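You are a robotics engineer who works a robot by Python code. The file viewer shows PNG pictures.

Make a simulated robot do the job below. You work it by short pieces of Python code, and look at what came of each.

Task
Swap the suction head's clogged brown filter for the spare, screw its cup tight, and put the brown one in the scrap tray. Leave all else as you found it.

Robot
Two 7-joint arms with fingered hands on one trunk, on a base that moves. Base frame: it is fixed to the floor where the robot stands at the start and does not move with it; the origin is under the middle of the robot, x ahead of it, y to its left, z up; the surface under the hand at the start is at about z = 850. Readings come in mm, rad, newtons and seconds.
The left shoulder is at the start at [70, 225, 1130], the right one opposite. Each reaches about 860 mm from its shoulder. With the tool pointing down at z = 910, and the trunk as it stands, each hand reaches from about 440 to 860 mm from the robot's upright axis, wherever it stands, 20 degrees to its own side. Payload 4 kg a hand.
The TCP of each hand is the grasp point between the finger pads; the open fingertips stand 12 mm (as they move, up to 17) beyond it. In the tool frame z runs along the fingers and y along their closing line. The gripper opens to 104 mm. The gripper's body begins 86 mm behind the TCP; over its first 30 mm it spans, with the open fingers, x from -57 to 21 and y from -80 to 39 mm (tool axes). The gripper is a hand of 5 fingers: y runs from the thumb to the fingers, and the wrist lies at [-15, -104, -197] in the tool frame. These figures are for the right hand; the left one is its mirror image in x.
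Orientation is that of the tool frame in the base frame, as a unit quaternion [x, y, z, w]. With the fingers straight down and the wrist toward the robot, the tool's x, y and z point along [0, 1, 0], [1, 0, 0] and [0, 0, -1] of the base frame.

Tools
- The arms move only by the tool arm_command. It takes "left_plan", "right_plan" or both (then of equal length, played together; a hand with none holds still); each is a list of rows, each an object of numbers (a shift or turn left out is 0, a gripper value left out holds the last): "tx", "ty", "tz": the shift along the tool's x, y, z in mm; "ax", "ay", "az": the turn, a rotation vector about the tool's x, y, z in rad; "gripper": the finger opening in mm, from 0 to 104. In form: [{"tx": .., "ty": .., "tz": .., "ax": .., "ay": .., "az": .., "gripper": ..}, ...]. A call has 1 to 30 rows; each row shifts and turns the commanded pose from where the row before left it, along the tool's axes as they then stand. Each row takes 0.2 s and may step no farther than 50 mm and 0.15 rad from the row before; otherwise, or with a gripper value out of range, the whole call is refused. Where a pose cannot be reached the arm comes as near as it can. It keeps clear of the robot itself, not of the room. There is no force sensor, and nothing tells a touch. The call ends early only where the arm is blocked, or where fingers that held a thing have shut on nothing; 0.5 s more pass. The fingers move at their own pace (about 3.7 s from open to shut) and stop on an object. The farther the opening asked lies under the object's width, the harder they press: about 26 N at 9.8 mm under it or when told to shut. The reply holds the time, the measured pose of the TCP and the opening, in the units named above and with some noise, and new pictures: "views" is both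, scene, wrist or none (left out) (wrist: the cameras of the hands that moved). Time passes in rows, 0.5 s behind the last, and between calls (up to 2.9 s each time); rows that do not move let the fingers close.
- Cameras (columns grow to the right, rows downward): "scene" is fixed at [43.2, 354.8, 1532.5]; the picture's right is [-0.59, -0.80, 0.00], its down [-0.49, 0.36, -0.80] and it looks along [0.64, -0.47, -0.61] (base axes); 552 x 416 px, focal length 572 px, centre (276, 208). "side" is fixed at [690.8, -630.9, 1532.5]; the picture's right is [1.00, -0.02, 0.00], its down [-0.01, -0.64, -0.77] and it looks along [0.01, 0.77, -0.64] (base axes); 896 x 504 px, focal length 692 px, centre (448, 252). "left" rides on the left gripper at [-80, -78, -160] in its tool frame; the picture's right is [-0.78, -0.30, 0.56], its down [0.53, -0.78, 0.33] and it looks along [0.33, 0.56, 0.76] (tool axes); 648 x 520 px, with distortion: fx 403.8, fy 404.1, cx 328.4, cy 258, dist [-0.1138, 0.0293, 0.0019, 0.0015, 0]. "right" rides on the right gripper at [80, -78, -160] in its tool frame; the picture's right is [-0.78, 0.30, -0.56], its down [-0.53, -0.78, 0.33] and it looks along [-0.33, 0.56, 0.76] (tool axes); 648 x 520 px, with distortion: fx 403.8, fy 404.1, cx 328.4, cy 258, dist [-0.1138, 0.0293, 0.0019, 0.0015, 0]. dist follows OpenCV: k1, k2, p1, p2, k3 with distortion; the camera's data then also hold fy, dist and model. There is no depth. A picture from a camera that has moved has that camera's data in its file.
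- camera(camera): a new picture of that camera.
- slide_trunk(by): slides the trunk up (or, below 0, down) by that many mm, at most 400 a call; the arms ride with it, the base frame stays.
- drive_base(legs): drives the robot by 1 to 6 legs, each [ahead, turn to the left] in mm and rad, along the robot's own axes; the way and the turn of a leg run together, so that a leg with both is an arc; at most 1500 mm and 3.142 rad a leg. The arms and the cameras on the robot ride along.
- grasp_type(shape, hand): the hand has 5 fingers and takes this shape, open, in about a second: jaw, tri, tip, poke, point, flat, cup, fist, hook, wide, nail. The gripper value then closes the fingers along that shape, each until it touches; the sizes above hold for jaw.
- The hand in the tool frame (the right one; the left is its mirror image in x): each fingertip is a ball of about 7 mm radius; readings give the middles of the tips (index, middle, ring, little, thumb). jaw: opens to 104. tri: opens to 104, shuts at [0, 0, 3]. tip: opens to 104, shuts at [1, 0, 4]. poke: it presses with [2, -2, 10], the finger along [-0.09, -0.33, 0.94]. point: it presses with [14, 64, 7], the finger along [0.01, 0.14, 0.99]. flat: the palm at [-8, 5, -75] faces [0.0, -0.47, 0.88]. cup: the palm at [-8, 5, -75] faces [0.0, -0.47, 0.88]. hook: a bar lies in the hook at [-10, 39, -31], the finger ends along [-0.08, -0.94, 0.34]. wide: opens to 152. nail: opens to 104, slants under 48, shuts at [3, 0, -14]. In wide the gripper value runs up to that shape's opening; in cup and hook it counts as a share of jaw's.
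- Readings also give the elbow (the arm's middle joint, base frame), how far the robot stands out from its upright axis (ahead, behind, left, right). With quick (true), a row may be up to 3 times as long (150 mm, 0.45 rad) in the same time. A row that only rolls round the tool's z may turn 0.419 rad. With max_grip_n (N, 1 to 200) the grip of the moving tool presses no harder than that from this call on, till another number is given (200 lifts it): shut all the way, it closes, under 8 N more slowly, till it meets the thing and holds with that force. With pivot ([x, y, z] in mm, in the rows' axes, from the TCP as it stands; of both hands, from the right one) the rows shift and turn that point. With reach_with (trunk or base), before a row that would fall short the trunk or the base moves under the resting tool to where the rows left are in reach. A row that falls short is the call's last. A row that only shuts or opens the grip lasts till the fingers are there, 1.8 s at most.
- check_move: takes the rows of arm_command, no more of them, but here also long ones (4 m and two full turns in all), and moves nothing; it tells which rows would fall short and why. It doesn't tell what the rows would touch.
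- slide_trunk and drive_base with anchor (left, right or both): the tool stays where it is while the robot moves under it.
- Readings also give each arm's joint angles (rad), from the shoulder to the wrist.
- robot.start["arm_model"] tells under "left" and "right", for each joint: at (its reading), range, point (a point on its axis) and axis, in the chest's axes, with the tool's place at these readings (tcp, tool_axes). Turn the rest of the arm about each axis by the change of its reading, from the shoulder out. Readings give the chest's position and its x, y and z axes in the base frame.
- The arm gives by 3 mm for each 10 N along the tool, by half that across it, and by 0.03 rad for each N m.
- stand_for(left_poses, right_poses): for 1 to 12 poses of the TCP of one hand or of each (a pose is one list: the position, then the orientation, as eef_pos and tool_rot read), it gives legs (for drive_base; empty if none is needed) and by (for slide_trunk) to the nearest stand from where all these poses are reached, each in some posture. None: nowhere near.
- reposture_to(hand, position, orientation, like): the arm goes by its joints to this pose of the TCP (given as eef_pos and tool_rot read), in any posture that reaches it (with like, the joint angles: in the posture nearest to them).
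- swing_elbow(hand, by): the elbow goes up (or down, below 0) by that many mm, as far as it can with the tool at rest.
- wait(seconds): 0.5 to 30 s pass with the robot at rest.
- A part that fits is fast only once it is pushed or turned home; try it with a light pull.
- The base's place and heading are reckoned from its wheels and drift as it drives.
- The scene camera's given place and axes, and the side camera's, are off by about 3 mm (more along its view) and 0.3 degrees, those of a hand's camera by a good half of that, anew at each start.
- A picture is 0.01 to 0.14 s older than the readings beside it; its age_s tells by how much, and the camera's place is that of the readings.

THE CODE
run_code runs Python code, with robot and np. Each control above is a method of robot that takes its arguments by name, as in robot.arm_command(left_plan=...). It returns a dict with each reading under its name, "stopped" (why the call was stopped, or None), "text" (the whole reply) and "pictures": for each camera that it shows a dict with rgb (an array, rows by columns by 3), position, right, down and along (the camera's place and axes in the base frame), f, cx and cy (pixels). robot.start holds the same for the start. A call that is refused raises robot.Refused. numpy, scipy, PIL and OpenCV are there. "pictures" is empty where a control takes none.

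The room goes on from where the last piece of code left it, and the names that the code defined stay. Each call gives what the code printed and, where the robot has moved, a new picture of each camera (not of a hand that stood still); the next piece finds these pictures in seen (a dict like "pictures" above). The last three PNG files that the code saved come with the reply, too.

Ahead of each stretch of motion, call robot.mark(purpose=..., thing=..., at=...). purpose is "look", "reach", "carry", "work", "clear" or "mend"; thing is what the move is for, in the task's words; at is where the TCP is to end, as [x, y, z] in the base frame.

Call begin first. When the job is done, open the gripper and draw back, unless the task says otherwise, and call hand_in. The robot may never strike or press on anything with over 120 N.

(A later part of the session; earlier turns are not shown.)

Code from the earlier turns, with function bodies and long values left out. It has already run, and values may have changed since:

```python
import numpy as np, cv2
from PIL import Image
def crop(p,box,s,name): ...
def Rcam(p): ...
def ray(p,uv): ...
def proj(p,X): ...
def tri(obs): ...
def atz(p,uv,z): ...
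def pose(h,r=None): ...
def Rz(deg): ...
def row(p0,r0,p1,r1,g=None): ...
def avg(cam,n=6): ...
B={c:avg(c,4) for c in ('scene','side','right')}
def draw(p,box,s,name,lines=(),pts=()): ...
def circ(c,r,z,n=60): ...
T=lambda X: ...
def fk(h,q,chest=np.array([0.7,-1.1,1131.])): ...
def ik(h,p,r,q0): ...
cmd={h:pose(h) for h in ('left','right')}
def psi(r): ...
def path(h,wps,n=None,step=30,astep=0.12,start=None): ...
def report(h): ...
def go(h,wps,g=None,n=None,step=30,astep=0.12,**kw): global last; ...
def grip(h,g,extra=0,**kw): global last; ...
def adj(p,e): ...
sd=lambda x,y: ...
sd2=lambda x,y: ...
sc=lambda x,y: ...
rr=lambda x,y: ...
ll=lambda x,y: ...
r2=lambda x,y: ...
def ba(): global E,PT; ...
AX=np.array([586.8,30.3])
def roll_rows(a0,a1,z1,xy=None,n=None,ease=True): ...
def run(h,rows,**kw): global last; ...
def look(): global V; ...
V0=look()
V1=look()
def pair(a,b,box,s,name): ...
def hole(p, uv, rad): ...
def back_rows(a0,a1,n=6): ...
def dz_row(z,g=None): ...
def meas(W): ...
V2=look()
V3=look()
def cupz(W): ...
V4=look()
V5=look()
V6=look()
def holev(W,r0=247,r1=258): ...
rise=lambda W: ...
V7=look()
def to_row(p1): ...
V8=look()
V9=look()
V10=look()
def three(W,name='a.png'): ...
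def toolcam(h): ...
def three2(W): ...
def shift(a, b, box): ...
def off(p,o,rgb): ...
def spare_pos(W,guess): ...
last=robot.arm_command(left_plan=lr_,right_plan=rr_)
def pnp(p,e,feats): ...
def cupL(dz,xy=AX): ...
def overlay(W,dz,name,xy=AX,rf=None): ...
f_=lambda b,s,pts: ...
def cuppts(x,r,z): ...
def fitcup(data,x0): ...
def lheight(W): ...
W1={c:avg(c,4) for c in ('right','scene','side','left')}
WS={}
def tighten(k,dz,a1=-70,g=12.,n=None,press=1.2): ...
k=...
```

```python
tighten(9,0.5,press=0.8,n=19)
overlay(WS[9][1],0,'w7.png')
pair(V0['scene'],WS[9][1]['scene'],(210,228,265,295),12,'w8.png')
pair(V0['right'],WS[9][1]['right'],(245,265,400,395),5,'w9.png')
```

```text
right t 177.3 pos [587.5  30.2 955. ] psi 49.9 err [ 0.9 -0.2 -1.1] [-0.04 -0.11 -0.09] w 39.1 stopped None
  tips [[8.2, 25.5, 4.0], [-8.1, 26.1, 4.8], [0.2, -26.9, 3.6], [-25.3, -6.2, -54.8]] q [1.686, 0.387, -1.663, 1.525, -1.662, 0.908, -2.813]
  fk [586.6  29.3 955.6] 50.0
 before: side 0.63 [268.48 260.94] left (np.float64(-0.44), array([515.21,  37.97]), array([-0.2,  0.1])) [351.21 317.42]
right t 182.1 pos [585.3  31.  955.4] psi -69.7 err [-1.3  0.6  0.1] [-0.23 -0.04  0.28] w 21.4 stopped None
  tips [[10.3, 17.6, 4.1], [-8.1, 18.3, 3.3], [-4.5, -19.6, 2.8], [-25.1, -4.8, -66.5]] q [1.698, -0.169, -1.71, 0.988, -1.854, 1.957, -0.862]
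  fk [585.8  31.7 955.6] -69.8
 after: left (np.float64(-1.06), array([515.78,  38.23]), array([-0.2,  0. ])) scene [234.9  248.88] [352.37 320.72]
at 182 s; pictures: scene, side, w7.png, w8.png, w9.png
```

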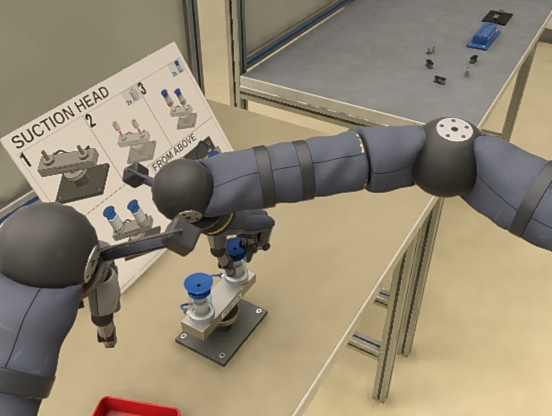

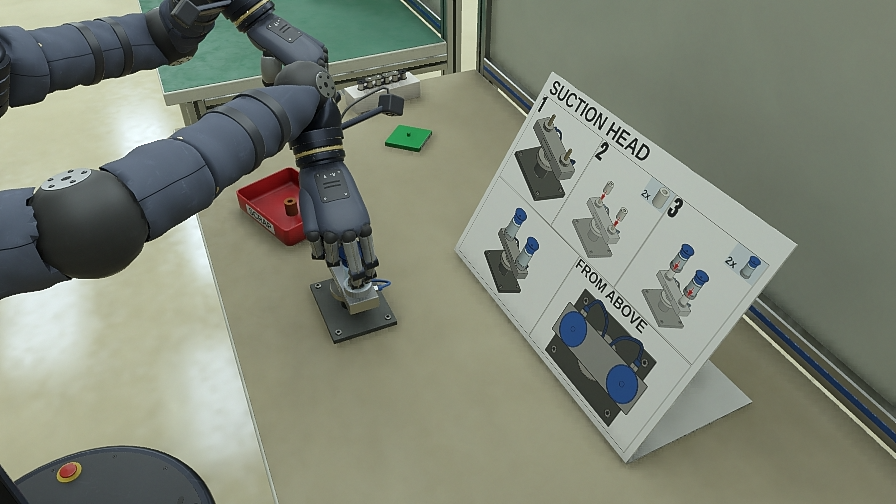

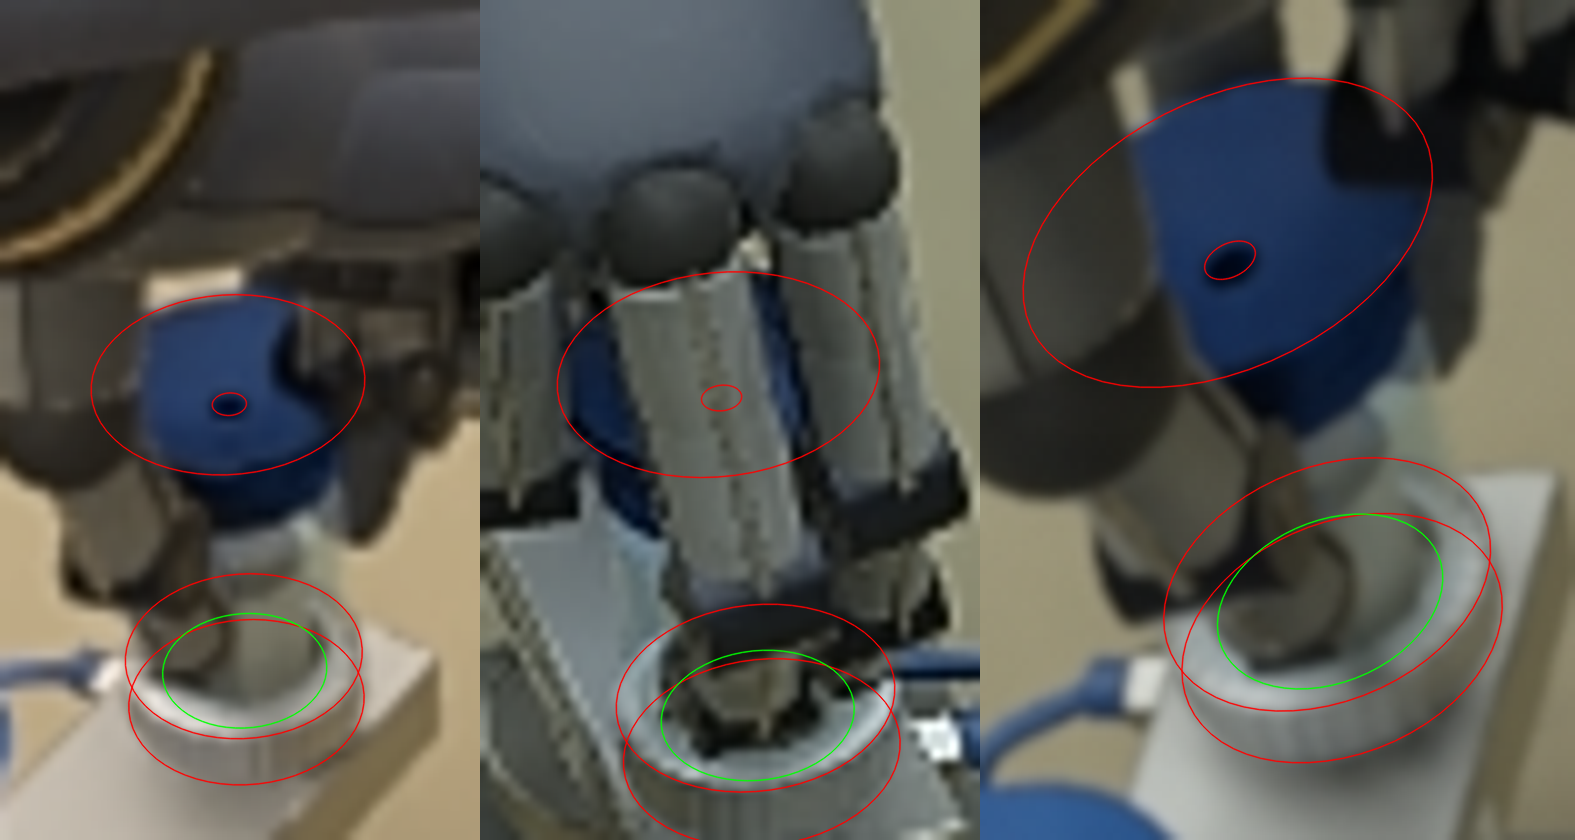

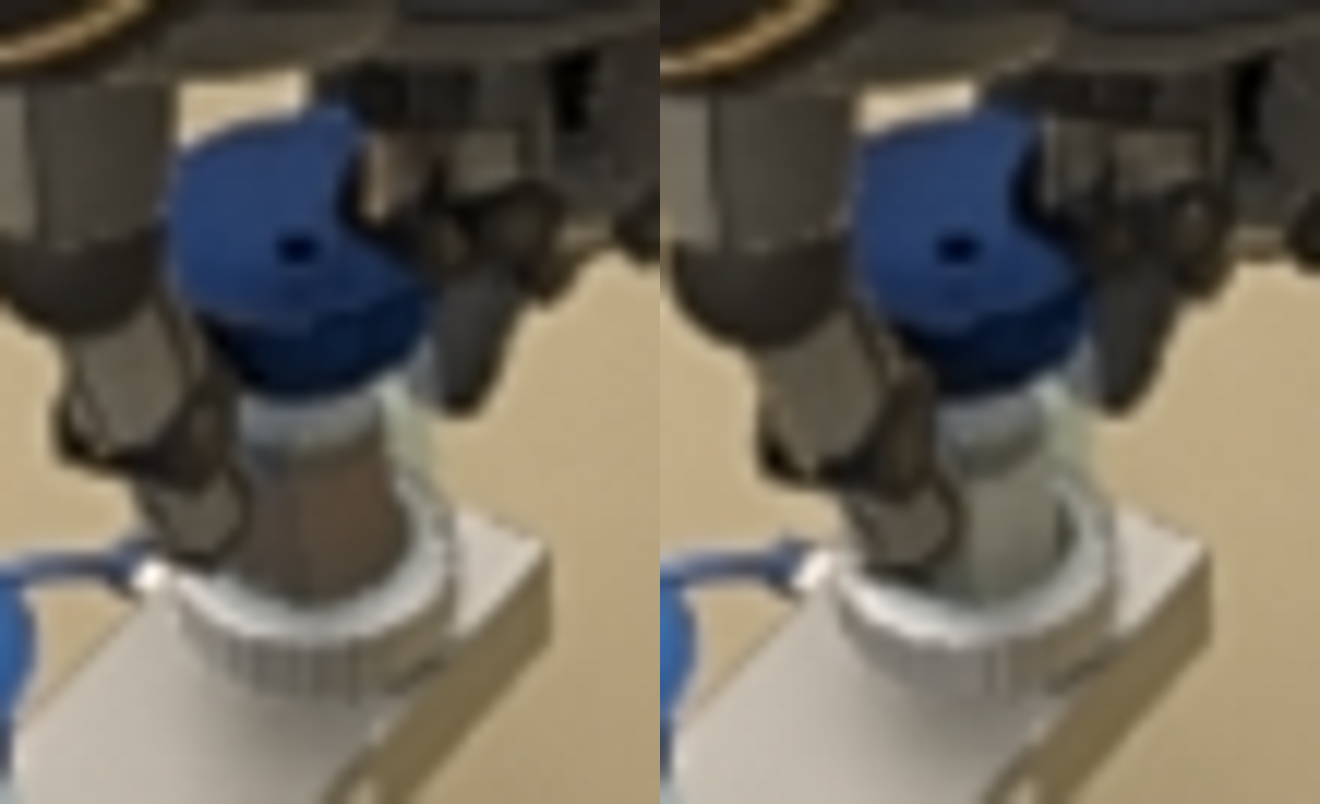

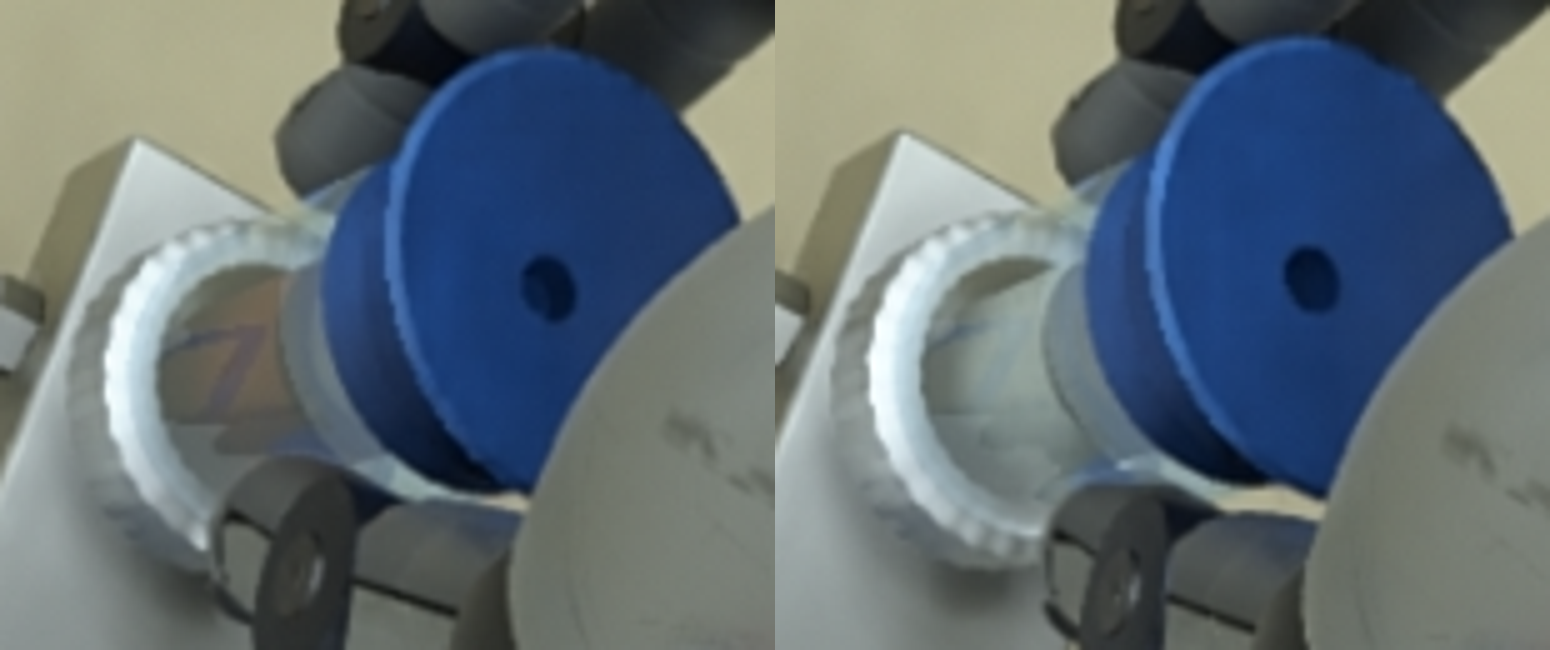

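```python
def knurl(p,cam,a0,a1,z=(919,925.5),r=18.1):
    th=np.radians(np.arange(a0,a1,0.25)); zs=np.linspace(z[1],z[0],30)
    X=np.stack([np.tile(AX[0]+r*np.cos(th),len(zs)),np.tile(AX[1]+r*np.sin(th),len(zs)),np.repeat(zs,len(th))],1)
    uv=(proj(cam,X)-.5).astype(np.float32).reshape(len(zs),len(th),2)
    return cv2.remap(p['rgb'],uv[...,0],uv[...,1],cv2.INTER_CUBIC)
def rcam(p):
    c=adj(p,E['right']); uv=hole(p,(353,320),9); return off(c,proj(c,np.r_[AX,977.2])-uv,p['rgb'])
Y0={c:avg(c,8) for c in ('right','scene','side','left')}
rows=[dict(gripper=0.)]+roll_rows(-70,-84,955.3,n=4)
c=robot.check_move(right_plan=rows); print(c['text'][:60]); assert c['text'].startswith('every')
run('right',rows)
Y1={c:avg(c,8) for c in ('right','scene','side','left')}
print(lheight(Y0),lheight(Y1),hole(Y0['scene'],(234.8,248.7),3),hole(Y1['scene'],(234.8,248.7),3))
def strips(Ws,name):
    out=[]
    for cam,a0,a1 in (('right',10,130),('scene',110,230),('side',-140,-20)):
        for W in Ws:
            c=rcam(W['right']) if cam=='right' else adj(W[cam],E[cam])
            s=knurl(W[cam],c,a0,a1,z=(919,928)).astype(np.float32).mean(2); s=s-cv2.GaussianBlur(s,(0,0),sigmaX=16,sigmaY=.1)
            out+= [np.clip(128+s*8,0,255).astype(np.uint8),np.zeros((2,s.shape[1]),np.uint8)]
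        out.append(np.full((8,s.shape[1]),255,np.uint8))
    Image.fromarray(np.vstack(out)).resize((1440,3*sum(len(o) for o in out)),Image.BICUBIC).save(name)
strips([V0,Y0,Y1],'st.png')
pair(Y0['left'],Y1['left'],(490,50,565,120),9,'y.png')
```

```text
every row is in reach
right fingertips at the last pose, as 
right t 183.6 pos [586.8  32.  954.8] psi -83.5 err [ 0.2  1.6 -0.5] [-0.12  0.11  0.54] w 21.5 stopped None
  tips [[10.2, 16.4, 4.5], [-7.5, 17.6, 4.0], [-2.6, -19.7, 1.9], [-25.1, -4.8, -66.5]] q [1.693, -0.262, -1.742, 0.777, -1.765, 2.016, -0.749]
  fk [585.8  31.7 955.8] -83.4
(np.float64(-1.06), array([515.78,  38.23]), array([-0.2,  0. ])) (np.float64(-1.06), array([516.48,  38.19]), array([ 0., -0.])) [234.9  248.88] [238.81 247.26]
at 184 s; pictures: scene, right, side, st.png, y.png
```

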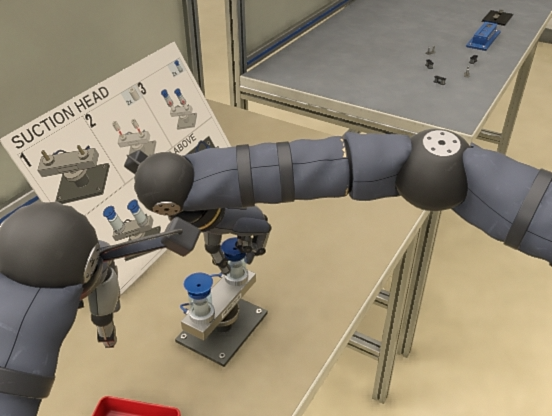

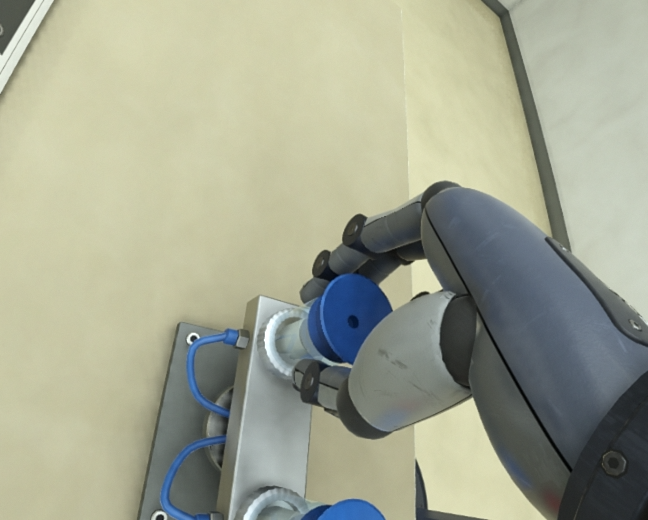

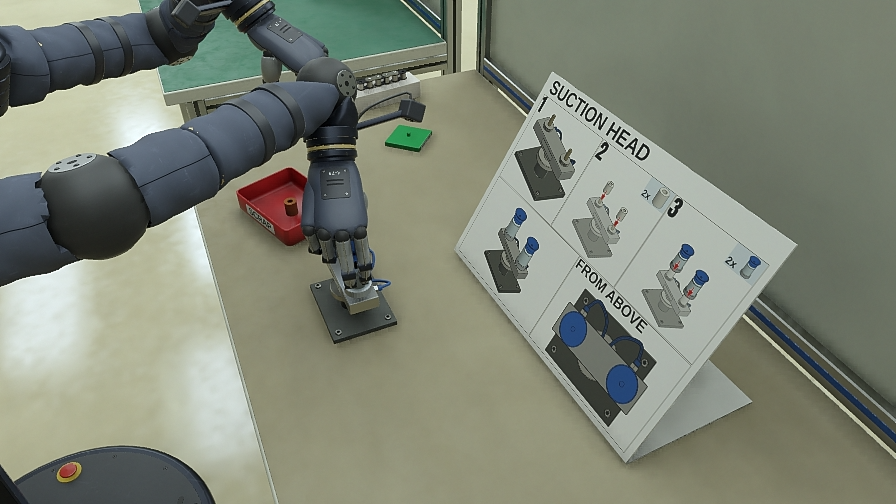

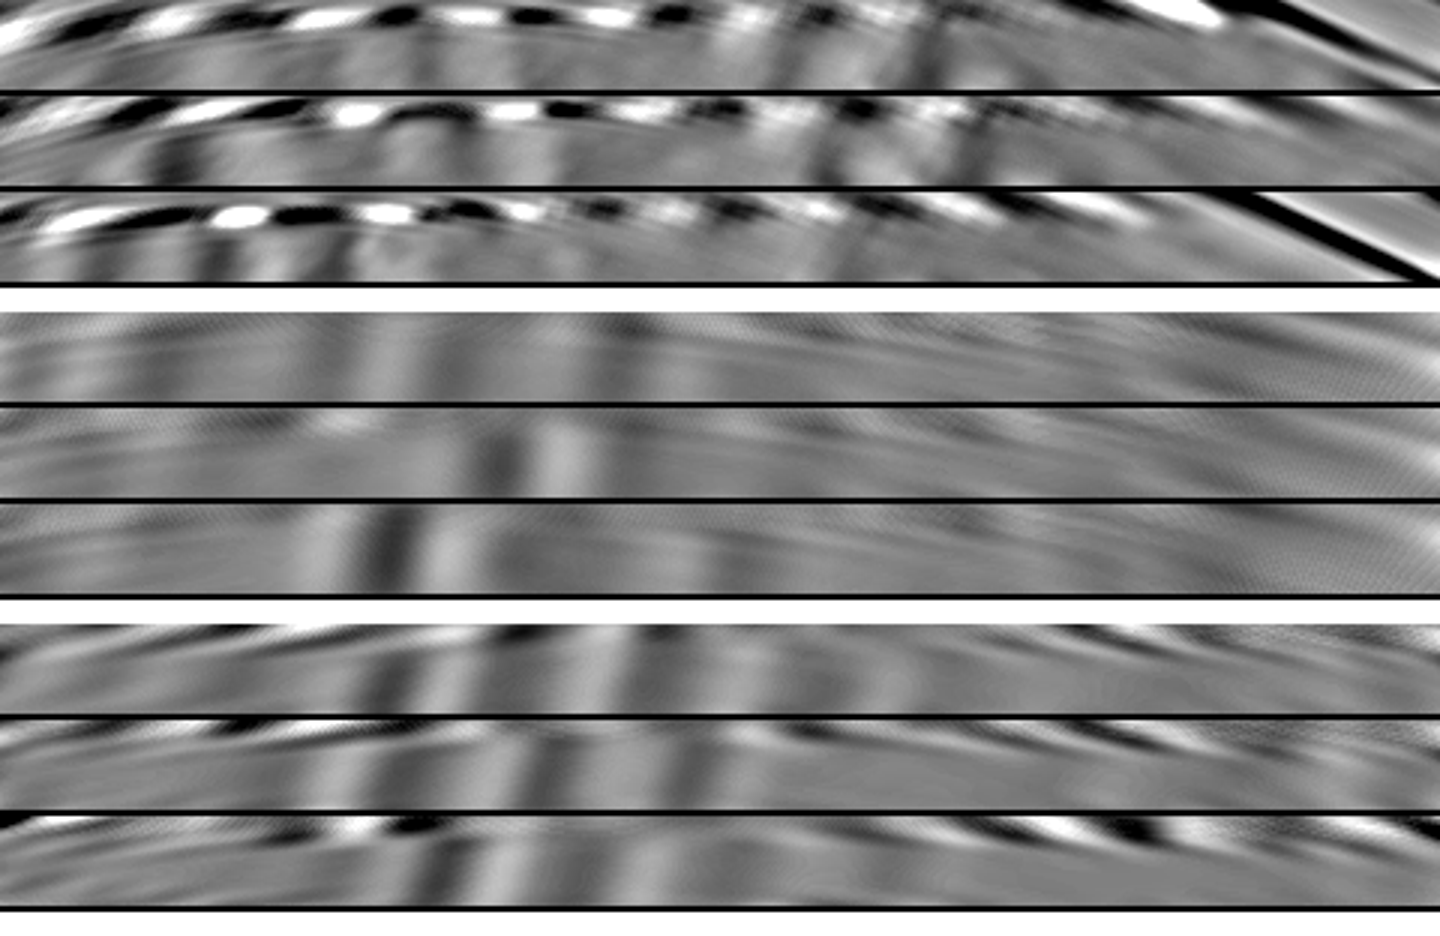

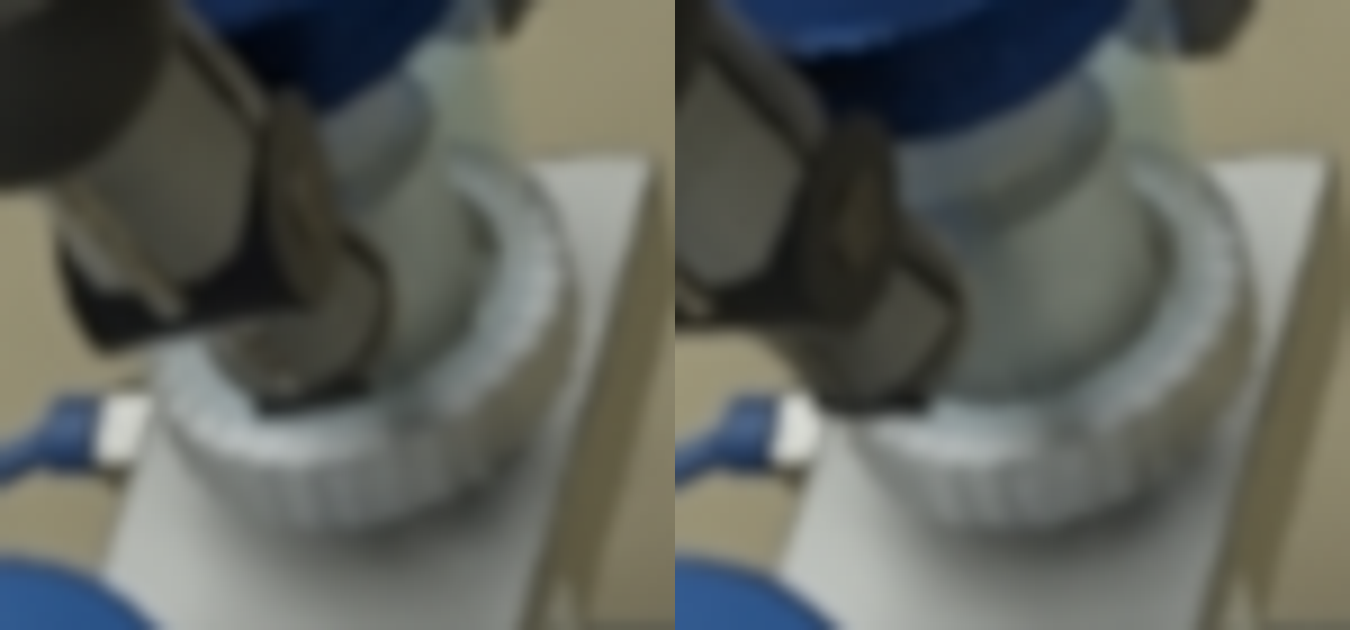

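```python
rows=roll_rows(-84,-90,955.3,n=2)
c=robot.check_move(right_plan=rows); print(c['text'][:60]); assert c['text'].startswith('every')
run('right',rows)
Y2={c:avg(c,8) for c in ('right','scene','side','left')}
print(lheight(Y2))
def phase(W):
    c=rcam(W['right']); d=c['position'][:2]-AX; a=np.degrees(np.arctan2(d[1],d[0])); a0=round(a)-48
    s=knurl(W['right'],c,a0,a0+96,z=(925,927.5)).astype(np.float32).mean(2); s=(s-cv2.GaussianBlur(s,(0,0),sigmaX=20,sigmaY=.1)).mean(0)
    th=np.arange(a0,a0+96,.25); z=(s*np.hanning(len(s))*np.exp(2j*np.pi*th/12)).sum(); return round(np.angle(z)/2/np.pi*12%12,1),round(abs(z))
print([phase(W) for W in (V0,Y0,Y1,Y2)])
print('unscrew',[phase(W)[0] for W in (V1,V2,V3,V4,V5,V6,V7,V8,V9,V10)])
print('screw',[(phase(WS[k][0])[0],phase(WS[k][1])[0]) for k in WS])
strips([Y0,Y1,Y2],'st2.png')
```

```text
every row is in reach
right fingertips at the last pose, as 
right t 184.5 pos [587.2  30.7 954.4] psi -89.3 err [ 0.6  0.3 -0.9] [0.   0.   0.69] w 21.7 stopped None
  tips [[8.8, 16.7, 2.9], [-8.7, 18.0, 3.5], [-2.7, -20.8, 2.2], [-25.1, -4.8, -66.5]] q [1.71, -0.304, -1.808, 0.677, -1.67, 2.018, -0.709]
  fk [587.4  30.6 956.1] -89.3
(np.float64(-1.1), array([516.95,  37.61]), array([-0.2,  0. ]))
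[(np.float64(0.5), 1196), (np.float64(3.8), 1242), (np.float64(5.9), 1288), (np.float64(6.6), 1182)]
unscrew [np.float64(0.0), np.float64(5.1), np.float64(0.6), np.float64(1.0), np.float64(0.8), np.float64(11.1), np.float64(1.7), np.float64(1.5), np.float64(9.3), np.float64(5.6)]
screw [(np.float64(6.5), np.float64(5.0)), (np.float64(7.2), np.float64(7.2)), (np.float64(8.3), np.float64(4.2)), (np.float64(6.3), np.float64(3.4)), (np.float64(4.5), np.float64(0.3)), (np.float64(0.8), np.float64(11.8)), (np.float64(1.6), np.float64(3.3)), (np.float64(4.0), np.float64(3.8))]
at 185 s; pictures: scene, right, side, st2.png
```

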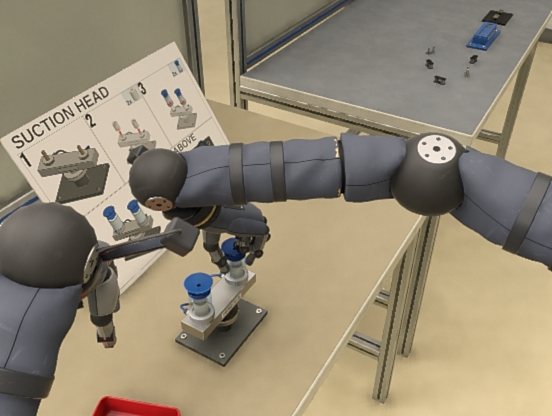

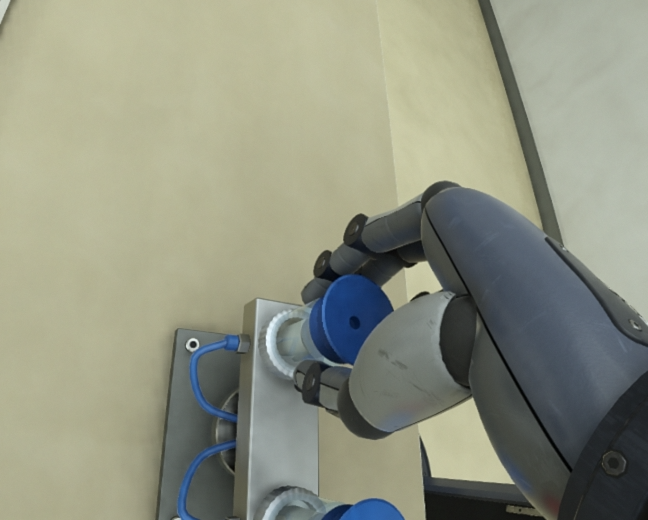

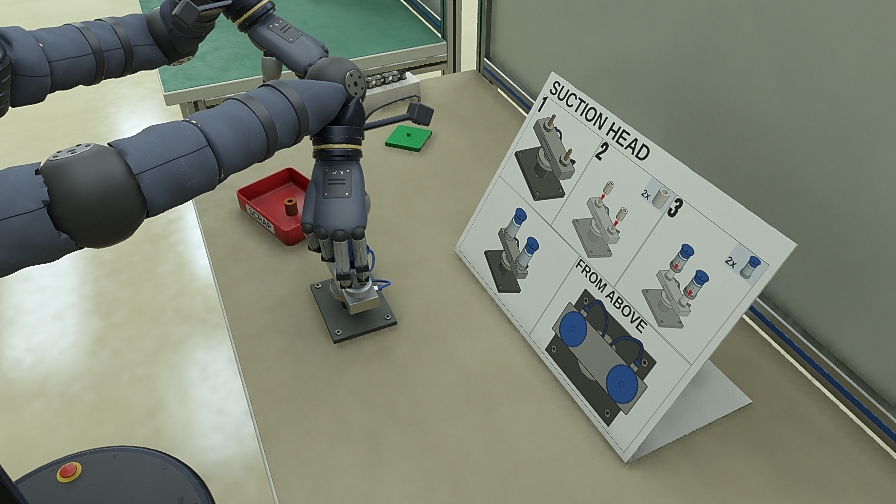

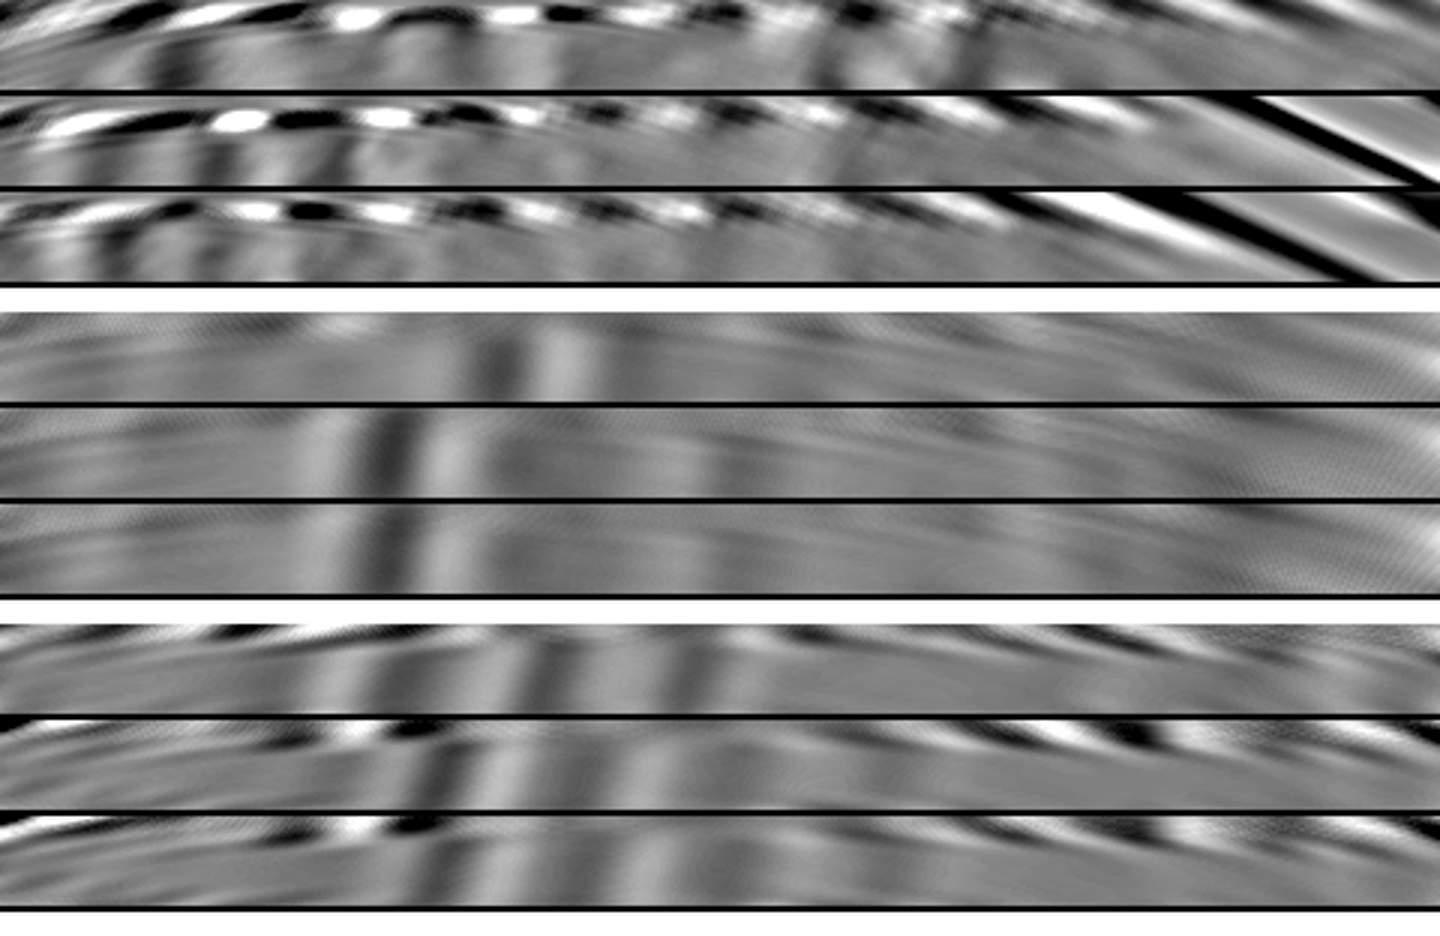

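```python
rows,e=path('right',[([586.8,30.4,1005],Rz(-72)),([583,10,1035],Rz(-60)),([540,-150,1060],Rz(-20))],step=25,astep=.11)
rows[6]['gripper']=104.
rows=[dict(gripper=56.)]+rows
c=robot.check_move(right_plan=rows); print(len(rows),c['text'][:200]); assert c['text'].startswith('every')
robot.mark(purpose='clear',thing='cup, screwed tight',at=[540,-150,1060])
cmd['right']=e; run('right',rows)
Z={c:avg(c,8) for c in ('right','scene','side','left')}
print(rise(Z),cupz(Z),cupz(B),hole(Z['scene'],(234.8,248.5),4),hole(B['scene'],(234.8,248.5),4),hole(Z['side'],(354,253.7),4),hole(B['side'],(354,253.7),4))
print('other',hole(Z['side'],(333.8,215.5),4),hole(B['side'],(333.8,215.5),4))
pair(B['side'],Z['side'],(230,110,440,350),4,'z1.png')
pair(B['scene'],Z['scene'],(170,228,280,370),6,'z2.png')
```

```text
16 every row is in reach
right fingertips at the last pose, as now bent (base frame): [[559.0, -148.0, 1057.0], [554.0, -165.0, 1057.0], [527.0, -172.0, 1126.0], [522.0, -183.0, 1130.0], [520.0, -146.0, 
right t 189.2 pos [ 538.4 -147.6 1060.8] psi -20.2 err [-1.6  2.4  0.8] [-0.31 -0.36 -0.2 ] w 97.7 stopped None
  tips [[9.2, 57.8, 3.1], [-7.9, 58.9, 2.9], [-0.4, -60.1, 0.3], [-24.6, -7.1, -55.1]] q [2.077, 0.658, -1.778, 1.923, -1.812, 1.548, -1.555]
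  fk [ 539.7 -148.8 1061.3] -20.2
0.01 [268.41 261.23] [268.36 261.14] [234.83 248.69] [234.83 248.69] [354.04 253.99] [354.05 254.  ]
other [333.86 215.71] [333.86 215.71]
at 189 s; pictures: scene, right, side, z1.png, z2.png
```

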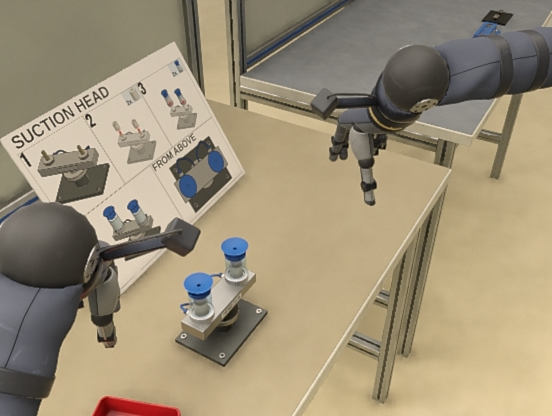

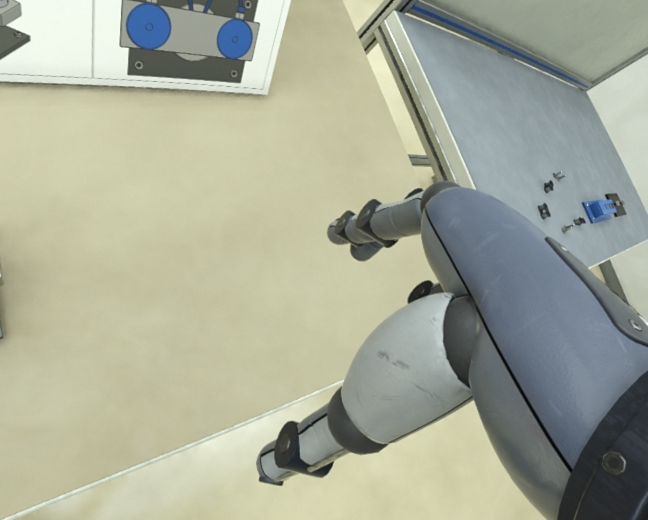

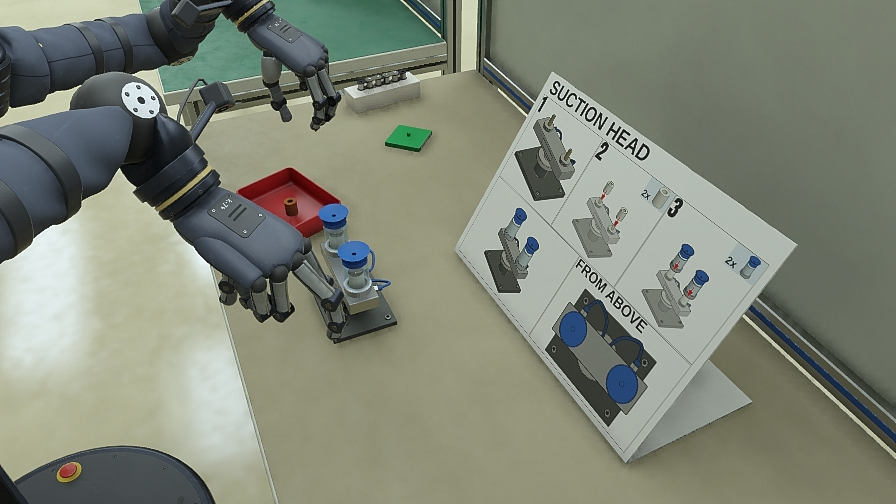

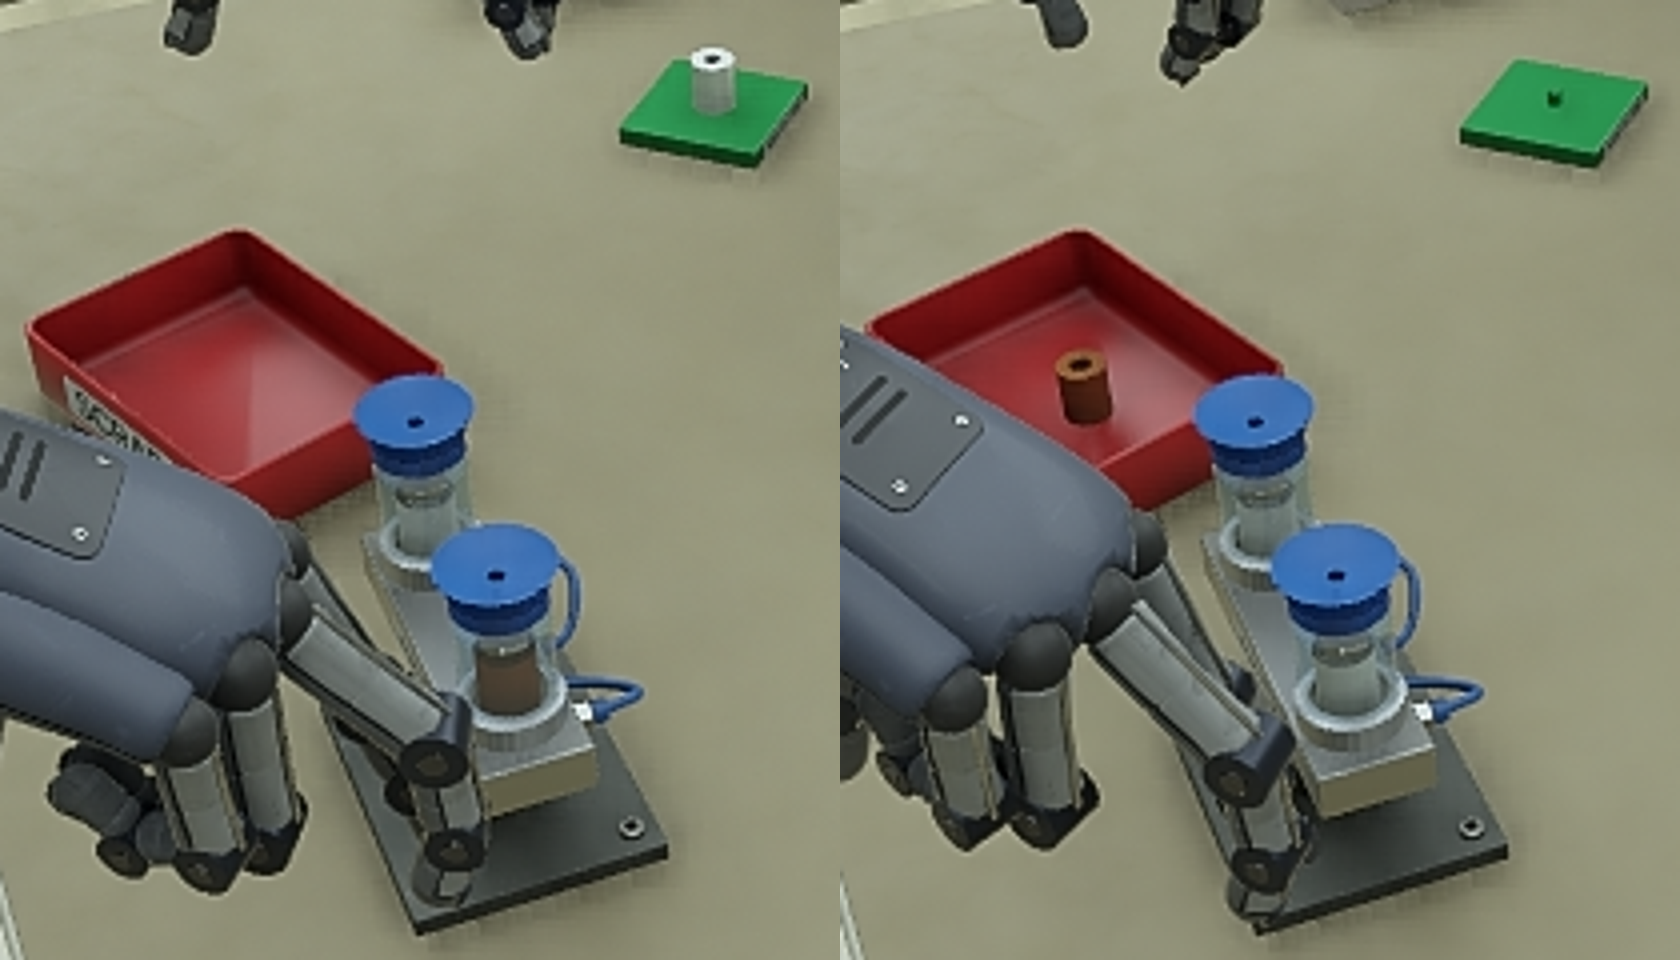

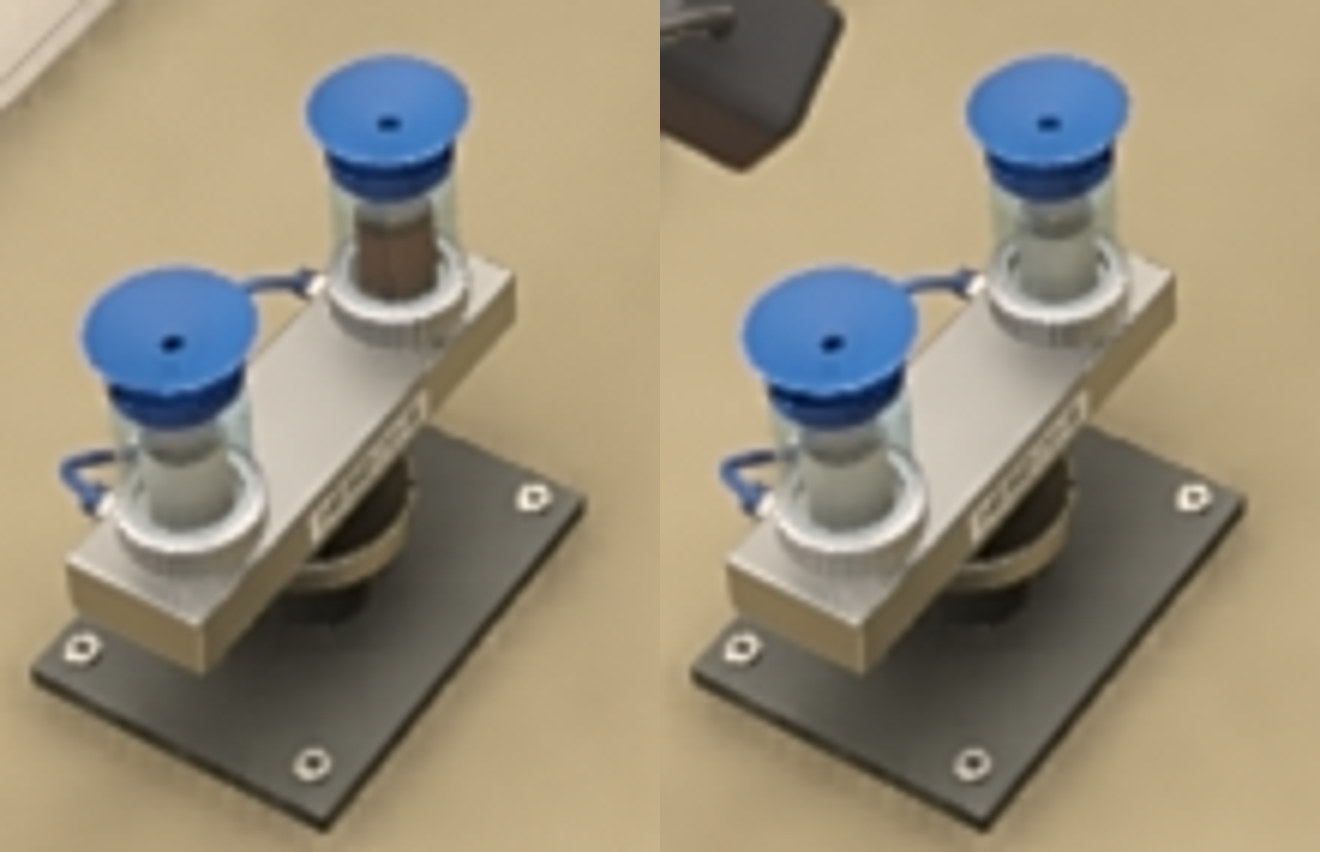

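Request:
hand_in()

```text
Handed in.
```

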